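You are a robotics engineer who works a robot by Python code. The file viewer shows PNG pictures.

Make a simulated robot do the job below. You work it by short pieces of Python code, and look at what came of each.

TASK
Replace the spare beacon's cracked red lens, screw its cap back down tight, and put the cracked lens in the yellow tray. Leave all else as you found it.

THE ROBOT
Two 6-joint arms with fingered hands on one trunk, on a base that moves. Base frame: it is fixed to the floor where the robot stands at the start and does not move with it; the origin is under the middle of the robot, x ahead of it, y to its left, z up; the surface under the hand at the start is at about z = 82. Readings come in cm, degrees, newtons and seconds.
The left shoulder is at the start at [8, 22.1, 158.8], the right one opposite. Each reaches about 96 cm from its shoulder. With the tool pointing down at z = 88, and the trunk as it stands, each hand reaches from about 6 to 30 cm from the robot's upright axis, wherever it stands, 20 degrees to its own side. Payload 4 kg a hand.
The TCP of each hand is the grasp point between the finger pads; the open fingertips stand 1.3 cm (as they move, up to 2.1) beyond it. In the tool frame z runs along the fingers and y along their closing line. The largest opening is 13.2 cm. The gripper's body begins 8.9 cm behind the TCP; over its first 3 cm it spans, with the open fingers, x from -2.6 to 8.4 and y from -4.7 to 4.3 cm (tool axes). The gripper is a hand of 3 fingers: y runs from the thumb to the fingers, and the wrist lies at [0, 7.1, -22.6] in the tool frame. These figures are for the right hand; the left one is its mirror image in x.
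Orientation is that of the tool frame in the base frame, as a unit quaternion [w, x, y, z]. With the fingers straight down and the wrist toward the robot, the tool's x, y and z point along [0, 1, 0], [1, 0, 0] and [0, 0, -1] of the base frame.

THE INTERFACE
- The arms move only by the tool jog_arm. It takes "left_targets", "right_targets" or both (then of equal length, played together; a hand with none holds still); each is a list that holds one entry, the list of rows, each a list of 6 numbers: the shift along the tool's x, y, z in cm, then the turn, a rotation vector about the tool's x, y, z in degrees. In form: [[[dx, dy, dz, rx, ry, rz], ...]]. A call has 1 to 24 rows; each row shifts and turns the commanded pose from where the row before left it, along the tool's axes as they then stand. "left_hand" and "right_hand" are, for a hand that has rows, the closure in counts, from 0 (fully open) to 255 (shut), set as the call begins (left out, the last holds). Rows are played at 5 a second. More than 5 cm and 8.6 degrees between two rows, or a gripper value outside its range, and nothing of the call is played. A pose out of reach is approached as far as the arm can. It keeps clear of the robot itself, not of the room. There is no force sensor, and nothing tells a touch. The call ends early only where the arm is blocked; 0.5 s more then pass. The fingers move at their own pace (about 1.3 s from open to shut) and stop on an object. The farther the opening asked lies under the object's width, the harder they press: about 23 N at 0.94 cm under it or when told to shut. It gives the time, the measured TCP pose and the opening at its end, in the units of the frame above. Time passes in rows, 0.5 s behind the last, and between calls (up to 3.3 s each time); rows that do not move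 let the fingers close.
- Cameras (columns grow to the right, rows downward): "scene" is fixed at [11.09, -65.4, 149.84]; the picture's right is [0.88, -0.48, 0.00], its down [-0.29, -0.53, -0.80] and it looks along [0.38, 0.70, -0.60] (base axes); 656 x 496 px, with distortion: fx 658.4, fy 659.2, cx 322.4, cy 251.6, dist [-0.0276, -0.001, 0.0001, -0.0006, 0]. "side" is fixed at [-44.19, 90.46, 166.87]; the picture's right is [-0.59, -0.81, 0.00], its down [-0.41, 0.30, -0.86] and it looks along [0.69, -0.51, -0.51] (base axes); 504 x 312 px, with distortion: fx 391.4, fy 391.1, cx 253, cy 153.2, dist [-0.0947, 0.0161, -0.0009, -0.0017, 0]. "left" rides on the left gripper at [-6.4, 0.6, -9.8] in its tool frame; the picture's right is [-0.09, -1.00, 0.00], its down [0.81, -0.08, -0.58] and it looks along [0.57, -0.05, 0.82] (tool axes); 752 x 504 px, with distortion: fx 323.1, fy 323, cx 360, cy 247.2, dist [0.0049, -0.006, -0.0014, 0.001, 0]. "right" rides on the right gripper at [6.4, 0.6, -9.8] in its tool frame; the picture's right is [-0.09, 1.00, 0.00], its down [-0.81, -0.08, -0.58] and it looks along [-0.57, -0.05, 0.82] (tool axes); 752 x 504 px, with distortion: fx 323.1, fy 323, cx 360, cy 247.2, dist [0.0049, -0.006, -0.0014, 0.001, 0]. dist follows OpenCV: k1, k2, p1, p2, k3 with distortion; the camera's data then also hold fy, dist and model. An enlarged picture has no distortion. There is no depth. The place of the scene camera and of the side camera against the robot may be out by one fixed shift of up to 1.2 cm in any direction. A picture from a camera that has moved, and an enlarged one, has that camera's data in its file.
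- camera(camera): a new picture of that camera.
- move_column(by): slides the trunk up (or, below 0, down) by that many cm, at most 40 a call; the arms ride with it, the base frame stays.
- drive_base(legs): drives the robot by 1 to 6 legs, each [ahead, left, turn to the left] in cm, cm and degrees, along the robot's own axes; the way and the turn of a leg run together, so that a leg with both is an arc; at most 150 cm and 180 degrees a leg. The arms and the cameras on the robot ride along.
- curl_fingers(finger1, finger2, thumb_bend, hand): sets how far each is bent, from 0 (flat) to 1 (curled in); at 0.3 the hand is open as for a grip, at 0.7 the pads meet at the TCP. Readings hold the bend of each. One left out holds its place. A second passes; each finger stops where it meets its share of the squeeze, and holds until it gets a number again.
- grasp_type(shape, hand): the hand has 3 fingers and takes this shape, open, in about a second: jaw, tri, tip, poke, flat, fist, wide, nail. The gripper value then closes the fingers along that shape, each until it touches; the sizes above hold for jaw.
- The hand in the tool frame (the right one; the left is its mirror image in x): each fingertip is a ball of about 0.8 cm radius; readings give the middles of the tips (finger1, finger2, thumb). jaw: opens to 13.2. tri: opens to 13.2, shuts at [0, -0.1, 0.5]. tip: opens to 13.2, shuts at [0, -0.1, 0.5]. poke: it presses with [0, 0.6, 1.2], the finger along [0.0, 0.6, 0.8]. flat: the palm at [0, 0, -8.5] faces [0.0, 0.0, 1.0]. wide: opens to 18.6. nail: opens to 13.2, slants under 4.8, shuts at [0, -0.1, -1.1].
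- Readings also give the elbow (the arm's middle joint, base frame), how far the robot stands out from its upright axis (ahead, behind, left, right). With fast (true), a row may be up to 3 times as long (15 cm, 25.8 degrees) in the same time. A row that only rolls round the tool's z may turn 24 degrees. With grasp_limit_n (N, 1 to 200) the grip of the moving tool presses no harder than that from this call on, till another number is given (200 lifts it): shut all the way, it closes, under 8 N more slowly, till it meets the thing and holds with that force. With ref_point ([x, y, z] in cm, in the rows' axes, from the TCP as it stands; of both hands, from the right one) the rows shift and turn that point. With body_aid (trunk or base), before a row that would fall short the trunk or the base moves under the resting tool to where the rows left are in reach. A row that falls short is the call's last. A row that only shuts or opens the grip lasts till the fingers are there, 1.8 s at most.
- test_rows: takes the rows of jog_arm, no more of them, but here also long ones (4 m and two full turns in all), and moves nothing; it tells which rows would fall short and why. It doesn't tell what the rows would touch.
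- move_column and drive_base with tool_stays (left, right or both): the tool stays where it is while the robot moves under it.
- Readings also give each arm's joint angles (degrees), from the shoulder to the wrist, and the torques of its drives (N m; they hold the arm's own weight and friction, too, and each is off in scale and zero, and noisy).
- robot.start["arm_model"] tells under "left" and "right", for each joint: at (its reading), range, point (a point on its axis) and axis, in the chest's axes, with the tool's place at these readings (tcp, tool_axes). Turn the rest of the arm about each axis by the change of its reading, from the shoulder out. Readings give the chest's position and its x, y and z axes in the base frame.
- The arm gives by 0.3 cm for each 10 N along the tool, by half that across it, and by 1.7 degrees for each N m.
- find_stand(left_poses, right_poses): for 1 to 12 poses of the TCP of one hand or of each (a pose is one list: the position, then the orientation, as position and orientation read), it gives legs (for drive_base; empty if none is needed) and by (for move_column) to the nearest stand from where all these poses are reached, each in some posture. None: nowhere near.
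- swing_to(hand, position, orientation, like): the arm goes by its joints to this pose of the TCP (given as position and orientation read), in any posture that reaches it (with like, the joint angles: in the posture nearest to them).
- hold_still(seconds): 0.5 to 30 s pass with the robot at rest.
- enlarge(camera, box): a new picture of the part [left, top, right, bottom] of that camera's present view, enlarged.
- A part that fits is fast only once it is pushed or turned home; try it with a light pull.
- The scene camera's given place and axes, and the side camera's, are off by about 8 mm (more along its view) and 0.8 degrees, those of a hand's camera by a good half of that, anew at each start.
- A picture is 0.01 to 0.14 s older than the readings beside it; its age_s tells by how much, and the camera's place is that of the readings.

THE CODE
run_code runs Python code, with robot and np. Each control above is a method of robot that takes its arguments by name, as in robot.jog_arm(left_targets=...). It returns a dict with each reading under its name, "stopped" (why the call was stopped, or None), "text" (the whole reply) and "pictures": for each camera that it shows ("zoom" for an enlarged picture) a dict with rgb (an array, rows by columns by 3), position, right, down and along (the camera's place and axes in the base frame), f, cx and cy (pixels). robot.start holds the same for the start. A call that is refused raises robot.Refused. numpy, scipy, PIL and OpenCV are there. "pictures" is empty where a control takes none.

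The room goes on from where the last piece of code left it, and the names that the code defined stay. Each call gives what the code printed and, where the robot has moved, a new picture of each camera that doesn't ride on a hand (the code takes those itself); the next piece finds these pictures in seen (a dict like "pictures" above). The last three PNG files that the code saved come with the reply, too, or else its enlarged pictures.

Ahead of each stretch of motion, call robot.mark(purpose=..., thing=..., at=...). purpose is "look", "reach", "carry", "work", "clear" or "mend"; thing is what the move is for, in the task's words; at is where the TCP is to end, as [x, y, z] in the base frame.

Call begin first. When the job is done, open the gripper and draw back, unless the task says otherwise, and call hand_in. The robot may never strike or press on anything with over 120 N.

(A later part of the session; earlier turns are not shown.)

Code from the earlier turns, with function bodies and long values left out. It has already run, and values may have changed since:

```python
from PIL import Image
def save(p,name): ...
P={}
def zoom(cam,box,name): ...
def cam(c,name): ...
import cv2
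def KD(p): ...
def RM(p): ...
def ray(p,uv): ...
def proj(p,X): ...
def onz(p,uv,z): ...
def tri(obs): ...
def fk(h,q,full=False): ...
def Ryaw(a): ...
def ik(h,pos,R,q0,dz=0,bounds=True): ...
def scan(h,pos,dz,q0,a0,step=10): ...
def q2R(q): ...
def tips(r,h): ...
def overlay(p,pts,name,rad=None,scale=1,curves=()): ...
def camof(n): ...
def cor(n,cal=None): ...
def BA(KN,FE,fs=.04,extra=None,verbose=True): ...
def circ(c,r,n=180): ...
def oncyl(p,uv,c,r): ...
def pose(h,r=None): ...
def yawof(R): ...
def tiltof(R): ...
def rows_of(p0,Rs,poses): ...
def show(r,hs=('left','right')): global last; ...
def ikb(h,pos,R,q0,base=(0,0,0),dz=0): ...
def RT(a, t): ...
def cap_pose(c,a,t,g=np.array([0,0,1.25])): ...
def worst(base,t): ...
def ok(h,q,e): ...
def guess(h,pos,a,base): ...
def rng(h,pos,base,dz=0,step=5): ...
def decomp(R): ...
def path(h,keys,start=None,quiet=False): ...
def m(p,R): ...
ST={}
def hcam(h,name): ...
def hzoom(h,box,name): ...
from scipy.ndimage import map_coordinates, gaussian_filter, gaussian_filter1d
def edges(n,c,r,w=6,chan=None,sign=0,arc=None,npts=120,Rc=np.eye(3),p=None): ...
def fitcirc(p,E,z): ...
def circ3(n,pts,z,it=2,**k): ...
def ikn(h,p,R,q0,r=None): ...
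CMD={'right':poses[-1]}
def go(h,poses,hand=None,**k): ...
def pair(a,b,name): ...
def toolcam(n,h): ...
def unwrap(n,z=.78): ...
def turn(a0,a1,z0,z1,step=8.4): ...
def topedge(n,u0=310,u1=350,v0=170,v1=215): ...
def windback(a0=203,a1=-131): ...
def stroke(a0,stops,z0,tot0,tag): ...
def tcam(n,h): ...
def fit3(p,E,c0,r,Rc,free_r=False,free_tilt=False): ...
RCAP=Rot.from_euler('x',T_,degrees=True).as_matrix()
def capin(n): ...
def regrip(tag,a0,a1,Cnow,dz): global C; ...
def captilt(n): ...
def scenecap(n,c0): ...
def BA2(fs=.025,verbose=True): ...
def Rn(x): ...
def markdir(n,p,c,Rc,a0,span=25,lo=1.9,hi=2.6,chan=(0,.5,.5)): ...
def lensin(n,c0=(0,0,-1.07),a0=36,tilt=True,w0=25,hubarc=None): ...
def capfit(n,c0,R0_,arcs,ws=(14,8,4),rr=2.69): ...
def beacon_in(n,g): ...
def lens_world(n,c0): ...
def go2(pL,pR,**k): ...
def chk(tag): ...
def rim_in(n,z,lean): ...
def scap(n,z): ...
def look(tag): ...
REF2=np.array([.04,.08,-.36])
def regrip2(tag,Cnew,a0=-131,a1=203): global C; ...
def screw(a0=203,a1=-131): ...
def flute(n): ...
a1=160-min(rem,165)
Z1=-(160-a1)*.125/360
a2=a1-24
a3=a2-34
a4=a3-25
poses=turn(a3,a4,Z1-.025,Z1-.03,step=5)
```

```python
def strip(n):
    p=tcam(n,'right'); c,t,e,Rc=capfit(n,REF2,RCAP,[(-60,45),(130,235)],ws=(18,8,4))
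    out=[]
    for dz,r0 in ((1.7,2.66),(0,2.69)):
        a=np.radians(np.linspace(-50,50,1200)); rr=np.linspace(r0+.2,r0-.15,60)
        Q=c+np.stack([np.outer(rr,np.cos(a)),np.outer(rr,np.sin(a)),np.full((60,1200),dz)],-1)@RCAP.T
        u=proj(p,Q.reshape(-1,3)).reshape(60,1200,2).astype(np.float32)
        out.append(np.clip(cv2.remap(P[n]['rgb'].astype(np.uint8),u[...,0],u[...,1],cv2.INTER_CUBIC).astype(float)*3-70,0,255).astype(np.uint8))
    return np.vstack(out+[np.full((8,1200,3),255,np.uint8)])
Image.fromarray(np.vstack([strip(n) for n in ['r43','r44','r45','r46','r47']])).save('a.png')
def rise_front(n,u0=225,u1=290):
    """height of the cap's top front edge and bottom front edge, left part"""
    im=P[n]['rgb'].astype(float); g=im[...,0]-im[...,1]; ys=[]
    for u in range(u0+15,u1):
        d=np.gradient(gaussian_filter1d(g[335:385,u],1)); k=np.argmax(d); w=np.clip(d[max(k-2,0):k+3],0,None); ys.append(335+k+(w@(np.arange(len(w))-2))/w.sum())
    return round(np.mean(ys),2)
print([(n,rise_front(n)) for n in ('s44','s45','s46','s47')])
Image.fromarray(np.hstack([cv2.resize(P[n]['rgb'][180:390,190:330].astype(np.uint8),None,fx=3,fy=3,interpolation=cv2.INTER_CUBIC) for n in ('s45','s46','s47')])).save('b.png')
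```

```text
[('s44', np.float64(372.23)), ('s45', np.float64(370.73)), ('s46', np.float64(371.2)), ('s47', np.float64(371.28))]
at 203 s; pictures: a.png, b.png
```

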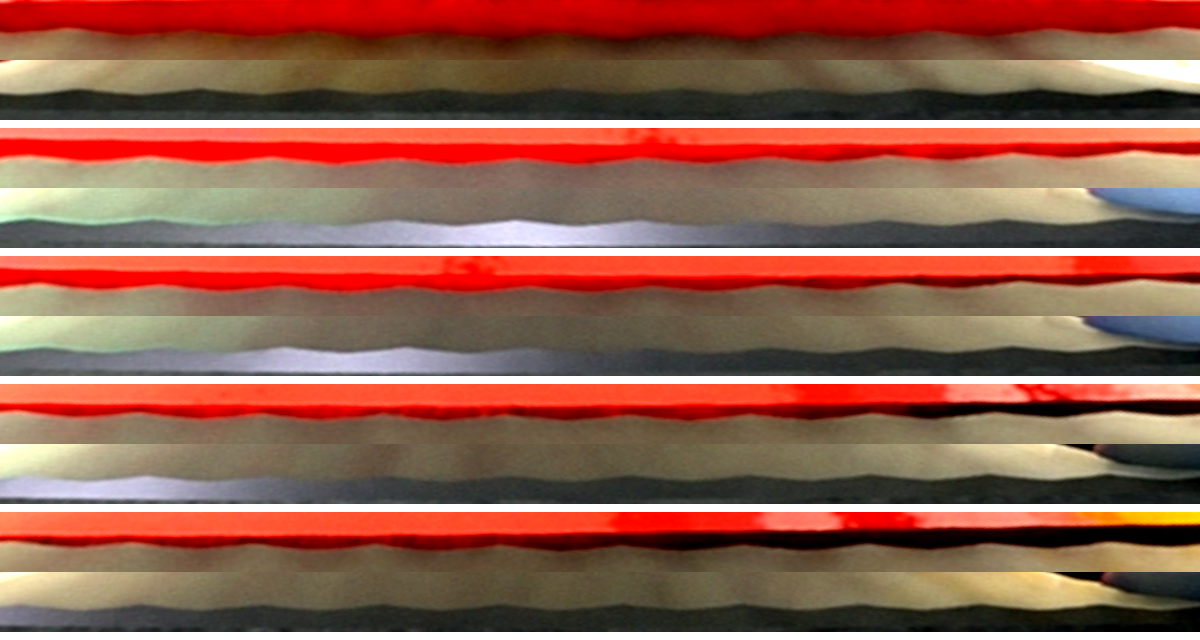

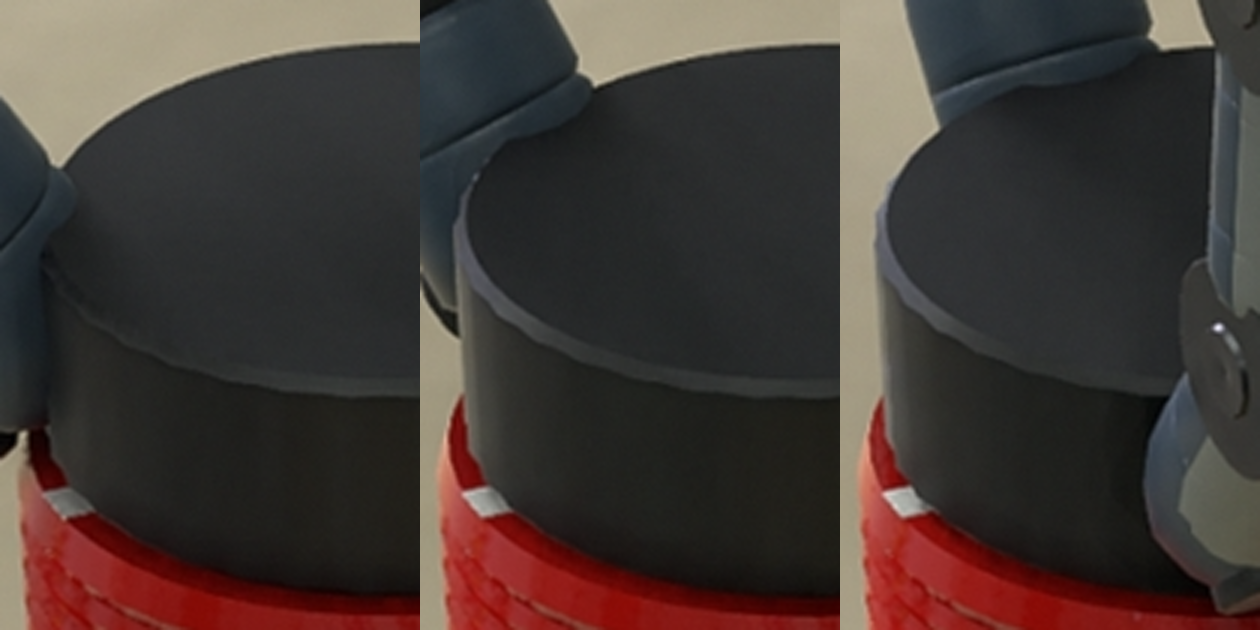

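```python
def flute2(n):
    s=strip(n)[60:120].astype(float).mean(2); s=gaussian_filter(s,(1,3)); d=np.abs(np.gradient(s,axis=0))[20:42]; k=np.arange(20,42)[:,None]; w=d**4; y=(w*k).sum(0)/w.sum(0)
    a=np.linspace(-50,50,1200); m=(a>-15)&(a<36); A=np.c_[np.cos(np.radians(36*a)),np.sin(np.radians(36*a)),np.vander(a/40,3)][m]
    x=np.linalg.lstsq(A,-y[m],rcond=None)[0]; return round(np.degrees(np.arctan2(x[1],x[0]))/36%10,2),round(np.hypot(x[0],x[1]),2)
a5=a4-17
poses=turn(a4,a5,Z1-.03,Z1-.03,step=8.5)
robot.mark(purpose='work',thing='cap',at=[float(v) for v in poses[-1][0]])
r=go('right',poses); look(48)
for n in ['r44','r45','r46','r47','r48']:
    f=flute2(n); print(n,f,'world phase',round((yawof(pose('right',ST[n])[1])+90-f[0])%10,1))
Image.fromarray(np.vstack([strip(n) for n in ['r46','r47','r48']])).save('a.png')
```

```text
t 204.2 stopped None base [-2.91, 2.87, -26.4] chest [-2.61, 3.2, 158.79]
right [ 44.46  11.68 103.28] yaw -104.5 tilt [-1.23 -5.15] gap 4.02 tips [[1.25, 2.65, 0.48], [-1.2, 2.6, 0.58], [-0.05, -2.64, 0.2]] 
   q [-55.6, 28.6, 0.0, 66.1, 25.8, -70.9, 130.2] tau [1.85, 14.95, -1.91, 12.81, 0.18, 0.09, 0.87]
   err(tool) [-0.34 -0.11 -0.11] rot [-0.3   0.14 -0.5 ]
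edge 195.52 = degrees short of first seat -124 | cap in hand [ 0.02  0.18 -0.3 ] [-0.52 -5.12]
r44 (np.float64(3.21), np.float64(2.47)) world phase 1.6
r45 (np.float64(4.05), np.float64(1.69)) world phase 6.8
r46 (np.float64(2.53), np.float64(2.31)) world phase 4.2
r47 (np.float64(1.83), np.float64(2.35)) world phase 0.1
r48 (np.float64(0.03), np.float64(2.28)) world phase 5.5
at 204 s; pictures: scene, side, s48.png, r48.png, a.png
```

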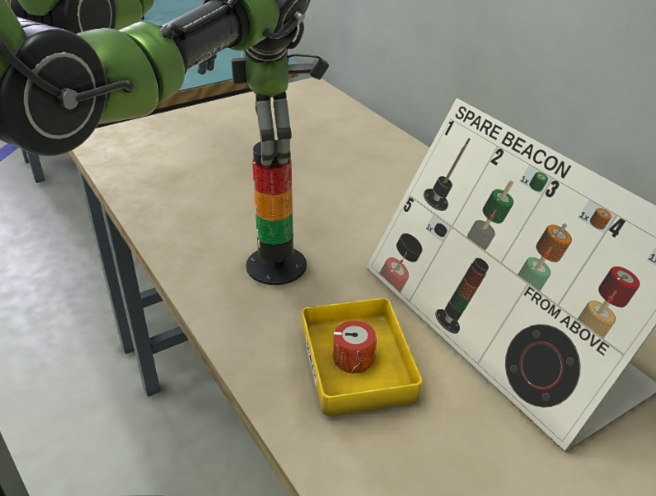

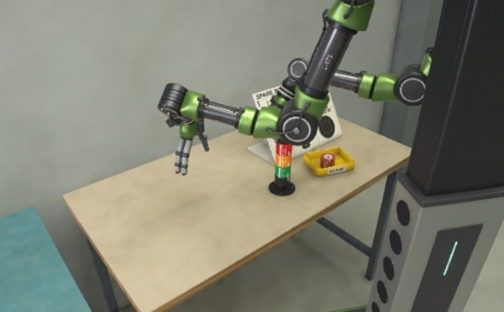

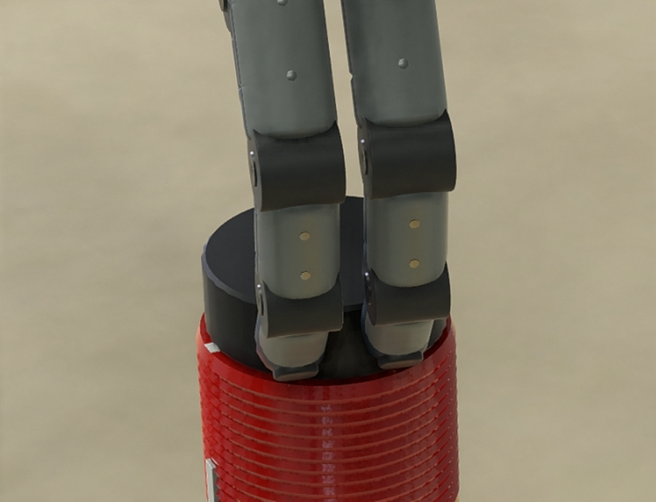

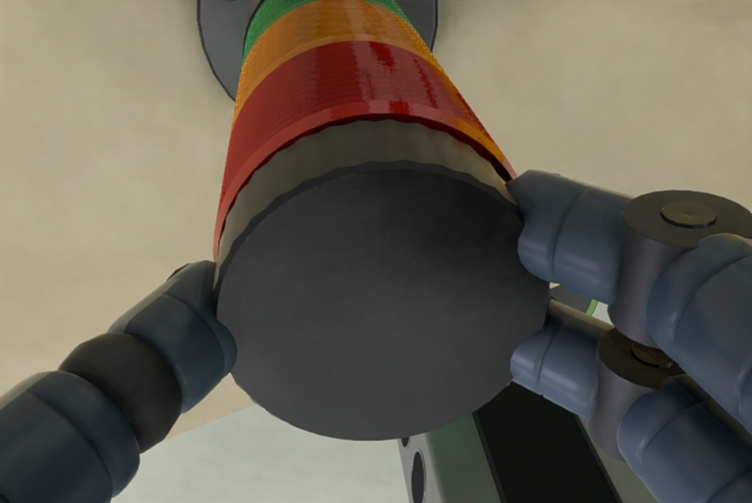

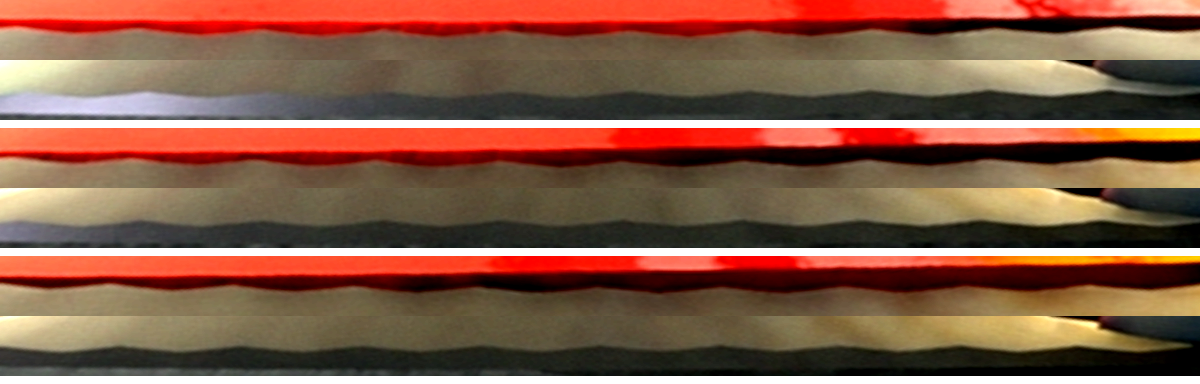

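```python
a6=a5-14
poses=turn(a5,a6,Z1-.03,Z1-.035,step=4.7)
robot.mark(purpose='work',thing='cap',at=[float(v) for v in poses[-1][0]])
r=go('right',poses); look(49)
for n in ['r47','r48','r49']:
    f=flute2(n); print(n,f,'world phase',round((yawof(pose('right',ST[n])[1])+90-f[0])%10,1))
Image.fromarray(np.vstack([strip(n) for n in ['r47','r48','r49']])).save('a.png')
```

```text
t 205.3 stopped None base [-2.91, 2.87, -26.4] chest [-2.53, 3.18, 158.69]
right [ 44.61  11.53 103.31] yaw -117.8 tilt [-2.29 -4.5 ] gap 4.02 tips [[1.25, 2.65, 0.48], [-1.23, 2.68, 0.54], [0.0, -2.72, 0.29]] 
   q [-56.4, 27.2, 0.0, 68.4, 19.5, -66.0, 144.4] tau [1.79, 14.58, -2.22, 11.36, 0.66, 0.03, 1.33]
   err(tool) [-0.16  0.03 -0.13] rot [-0.06  0.18 -1.2 ]
edge 163.13 = degrees short of first seat 2214 | cap in hand [-0.03  0.17 -0.27] [-0.84 -5.06]
r47 (np.float64(1.83), np.float64(2.35)) world phase 0.1
r48 (np.float64(0.03), np.float64(2.28)) world phase 5.5
r49 (np.float64(7.78), np.float64(2.28)) world phase 4.4
at 205 s; pictures: scene, side, s49.png, r49.png, a.png
```

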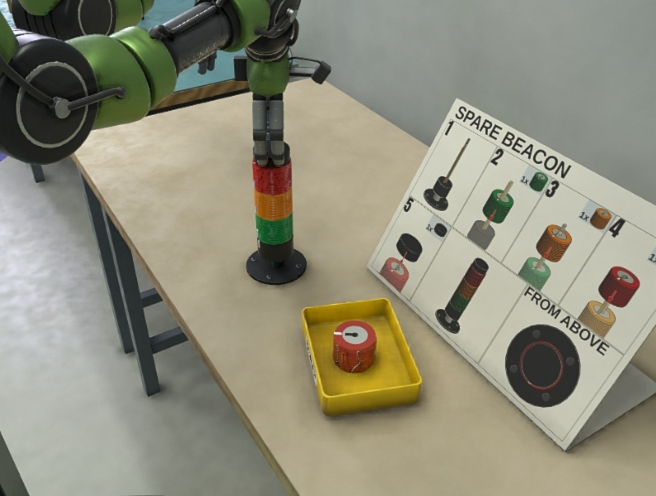

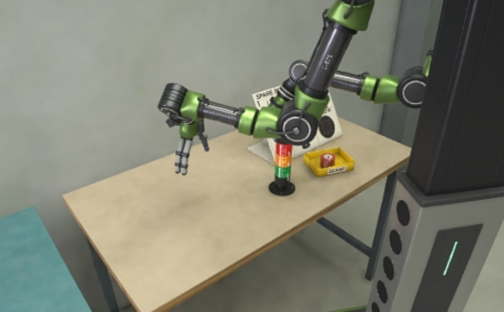

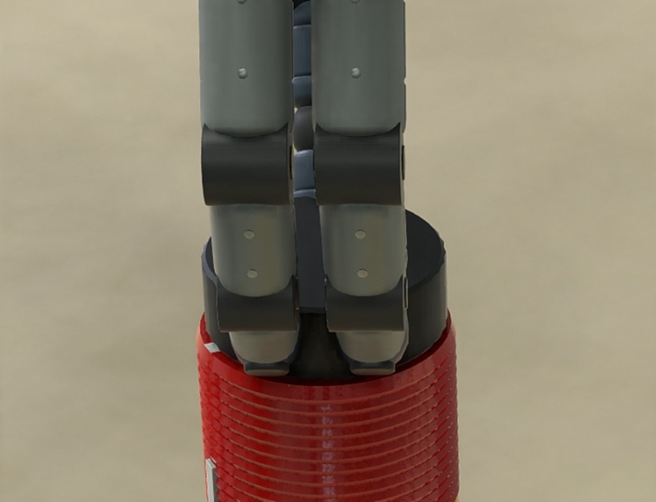

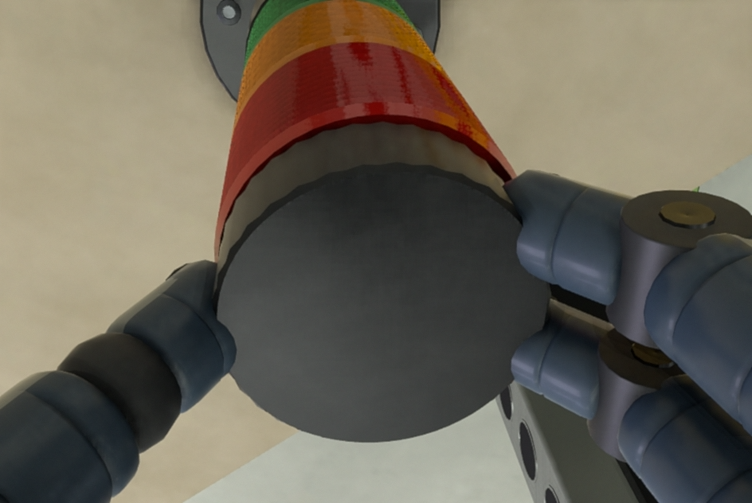

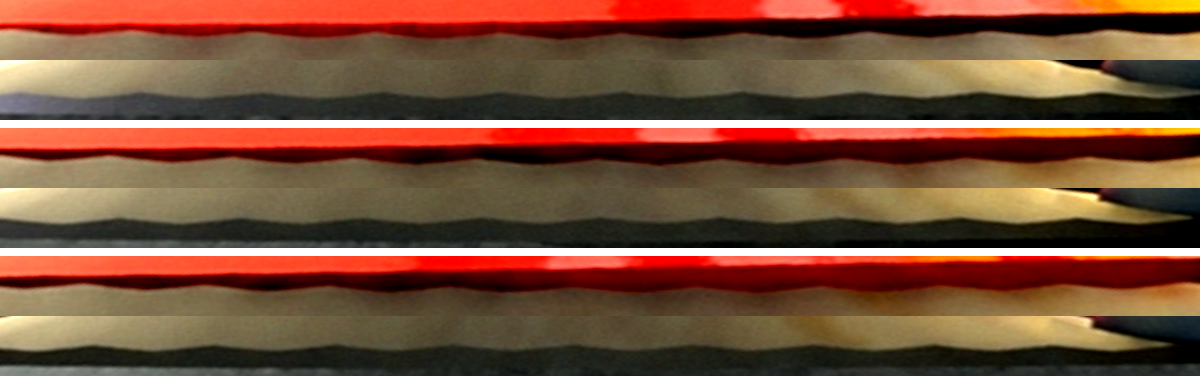

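```python
a7=a6-12
poses=turn(a6,a7,Z1-.035,Z1-.035,step=4)
robot.mark(purpose='work',thing='cap',at=[float(v) for v in poses[-1][0]])
r=go('right',poses); look(50)
for n in ['r48','r49','r50']:
    f=flute2(n); print(n,f,'world phase',round((yawof(pose('right',ST[n])[1])+90-f[0])%10,1))
def rside(n):
    g=P[n]['rgb'].astype(float).mean(2); ys=[]
    for u in range(420,436):
        d=-np.gradient(gaussian_filter1d(g[195:245,u],1)); k=np.argmax(d); w=d[k-2:k+3]; ys.append(195+k+(w@np.arange(-2,3))/w.sum())
    return round(np.mean(ys),2)
print([(n,rside(n)) for n in ('s3','s4','s42','s49','s50')])
```

```text
t 206.2 stopped None base [-2.92, 2.88, -26.3] chest [-2.71, 3.31, 158.78]
right [ 44.33  11.87 103.41] yaw -130.28 tilt [-3.23 -3.82] gap 4.03 tips [[1.25, 2.65, 0.48], [-1.27, 2.64, 0.48], [0.0, -2.72, 0.29]] 
   q [-57.6, 26.2, 0.0, 69.9, 11.8, -62.8, 159.1] tau [3.75, 14.71, -1.57, 12.82, -1.42, 0.37, 0.41]
   err(tool) [-0.6  -0.   -0.23] rot [-0.    0.07 -0.72]
edge 199.42 = degrees short of first seat -406 | cap in hand [ 0.1   0.   -0.09] [-0.24 -1.64]
r48 (np.float64(0.03), np.float64(2.28)) world phase 5.5
r49 (np.float64(7.78), np.float64(2.28)) world phase 4.4
r50 (np.float64(8.9), np.float64(2.37)) world phase 0.8
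[('s3', np.float64(221.63)), ('s4', np.float64(221.66)), ('s42', np.float64(219.49)), ('s49', np.float64(222.87)), ('s50', np.float64(222.95))]
at 206 s; pictures: scene, side, s50.png, r50.png
```

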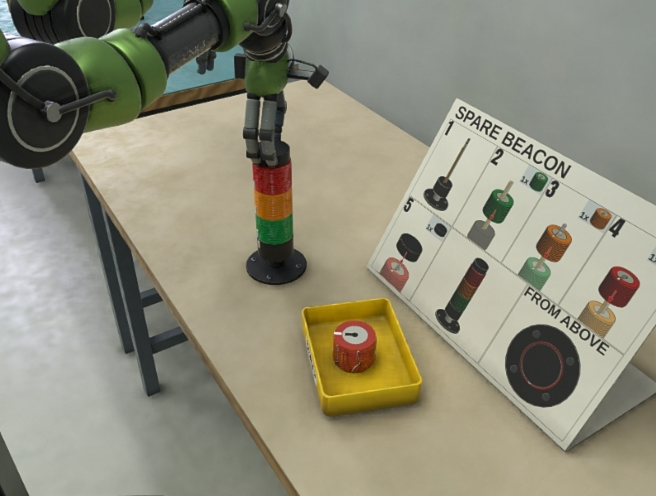

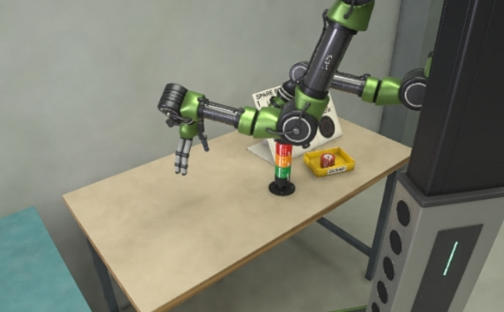

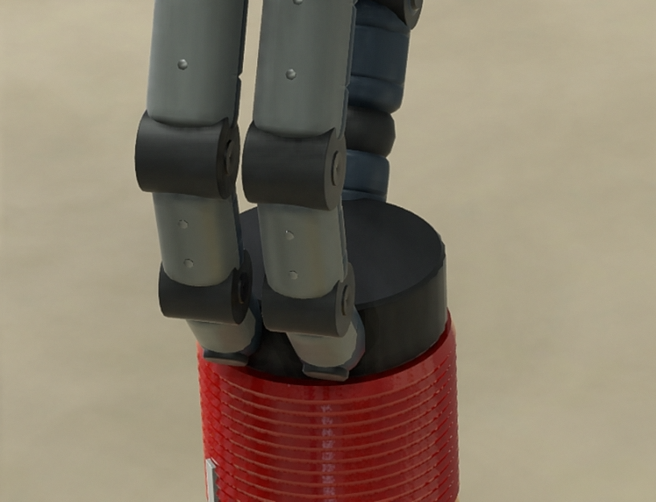

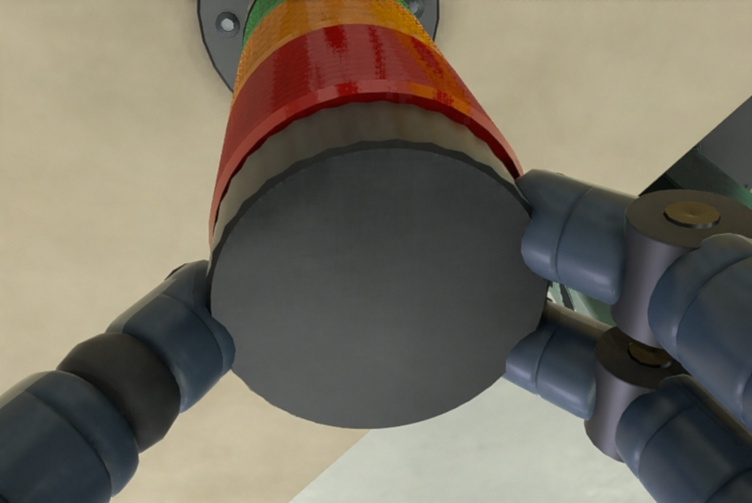

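```python
p1,R1=CMD['right']
rows,poses=path('right',[(3,p1+[0,0,5],-130,4),(7,[41,2,112],-125,2),(11,[37,-9,112],-120,0)],start=(p1,R1)); poses=[(p1,R1)]*2+poses
tx=robot.test_rows(right_targets=[rows_of(p1,R1,poses)])['text']; print(tx); assert 'every row' in tx
robot.mark(purpose='clear',thing='cap',at=[37,-9,112])
r=go('right',poses,0)
hcam('right','r51')
zoom('side',[240,120,364,204],'d51')
zoom('scene',[200,120,350,300],'s51')
```

```text
right rows 11 max step 3.46 1.57
every row is in reach
right fingertips at the last pose, as now bent (base frame): [[36.2, -11.6, 111.9], [34.2, -10.3, 111.8], [37.9, -6.3, 112.0]]
t 210.6 stopped None base [-2.91, 2.87, -26.4] chest [-2.81, 3.01, 158.65]
right [ 36.5   -8.81 112.37] yaw -120.6 tilt [-0.03 -0.11] gap 13.09 tips [[1.19, 7.41, 0.45], [-1.22, 7.42, 0.46], [0.12, -7.52, 0.34]] 
   q [-34.7, 5.2, 0.0, 113.9, 29.9, -91.2, 137.0] tau [0.53, 10.28, -2.04, 11.04, 0.52, 0.4, 0.2]
   err(tool) [-0.53  0.09 -0.37] rot [-0.11  0.03  0.6 ]
at 211 s; pictures: scene, side, r51.png, d51.png, s51.png
```

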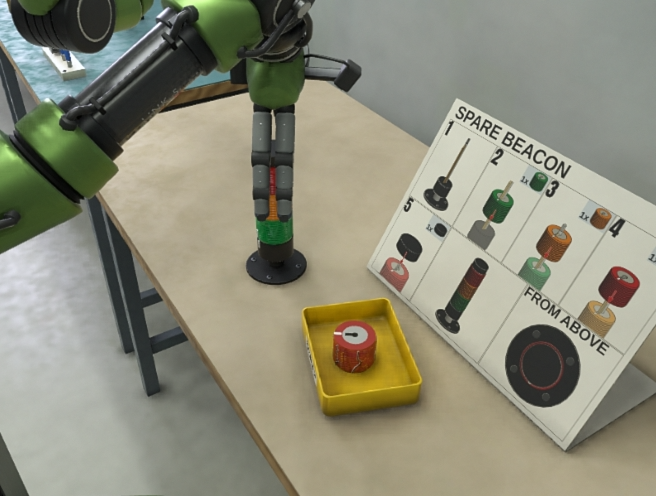

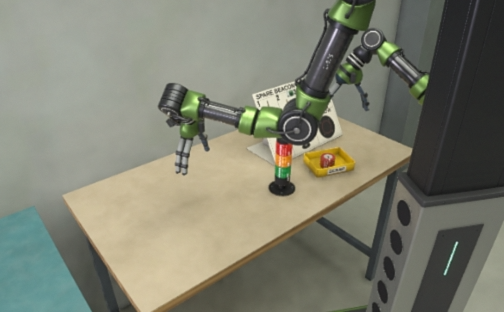

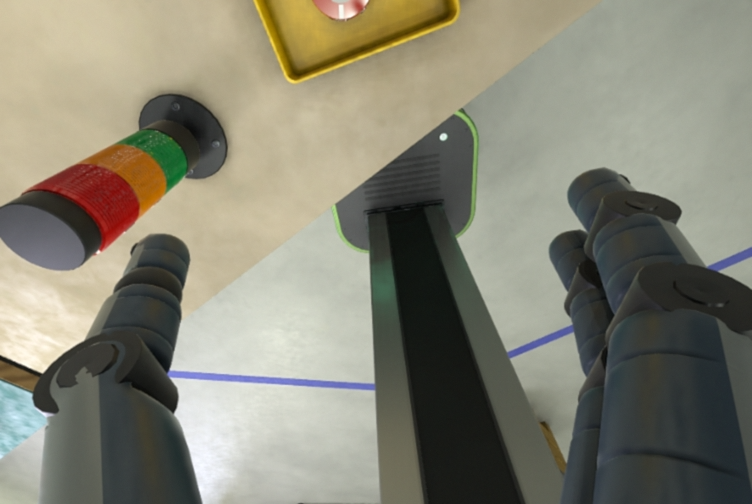

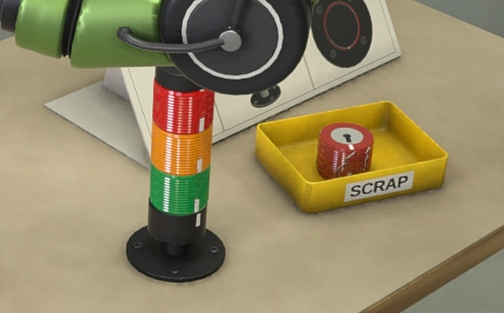

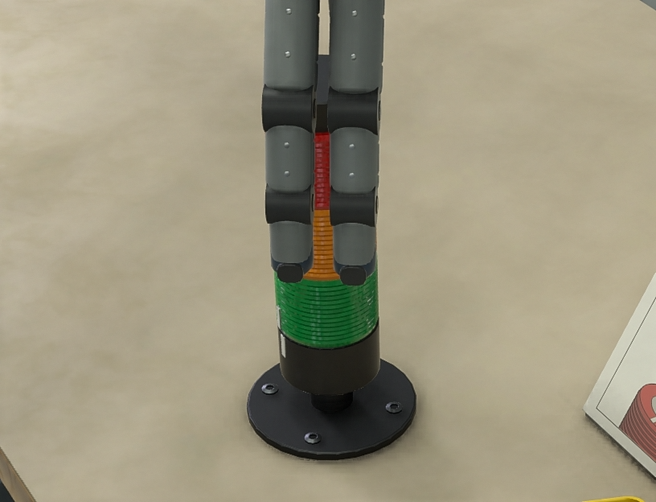

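```python
hzoom('right',[0,80,250,290],'r52')
zoom('side',[256,122,312,202],'d52')
```

```text
at 211 s; pictures: r52.png, d52.png
```

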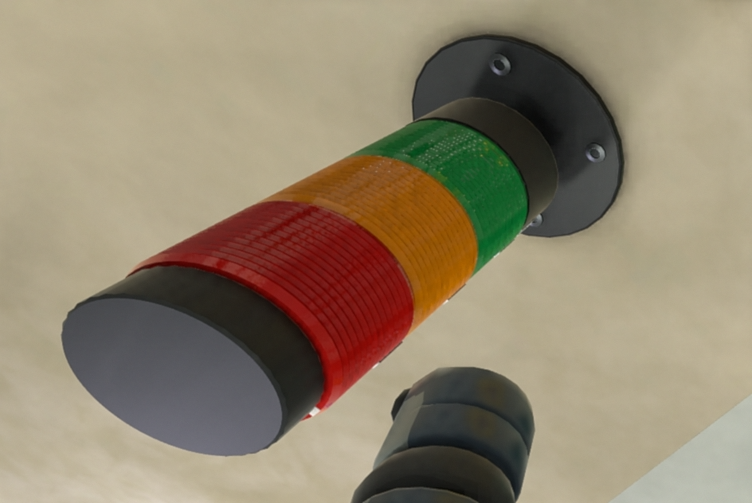

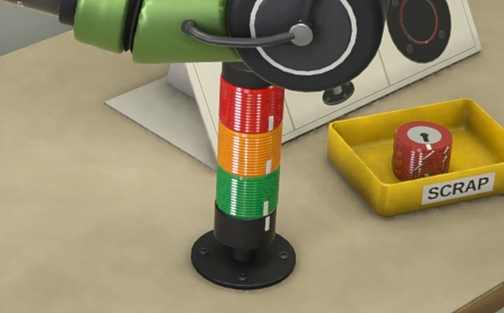

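Request:
hand_in()

```text
Handed in.
```

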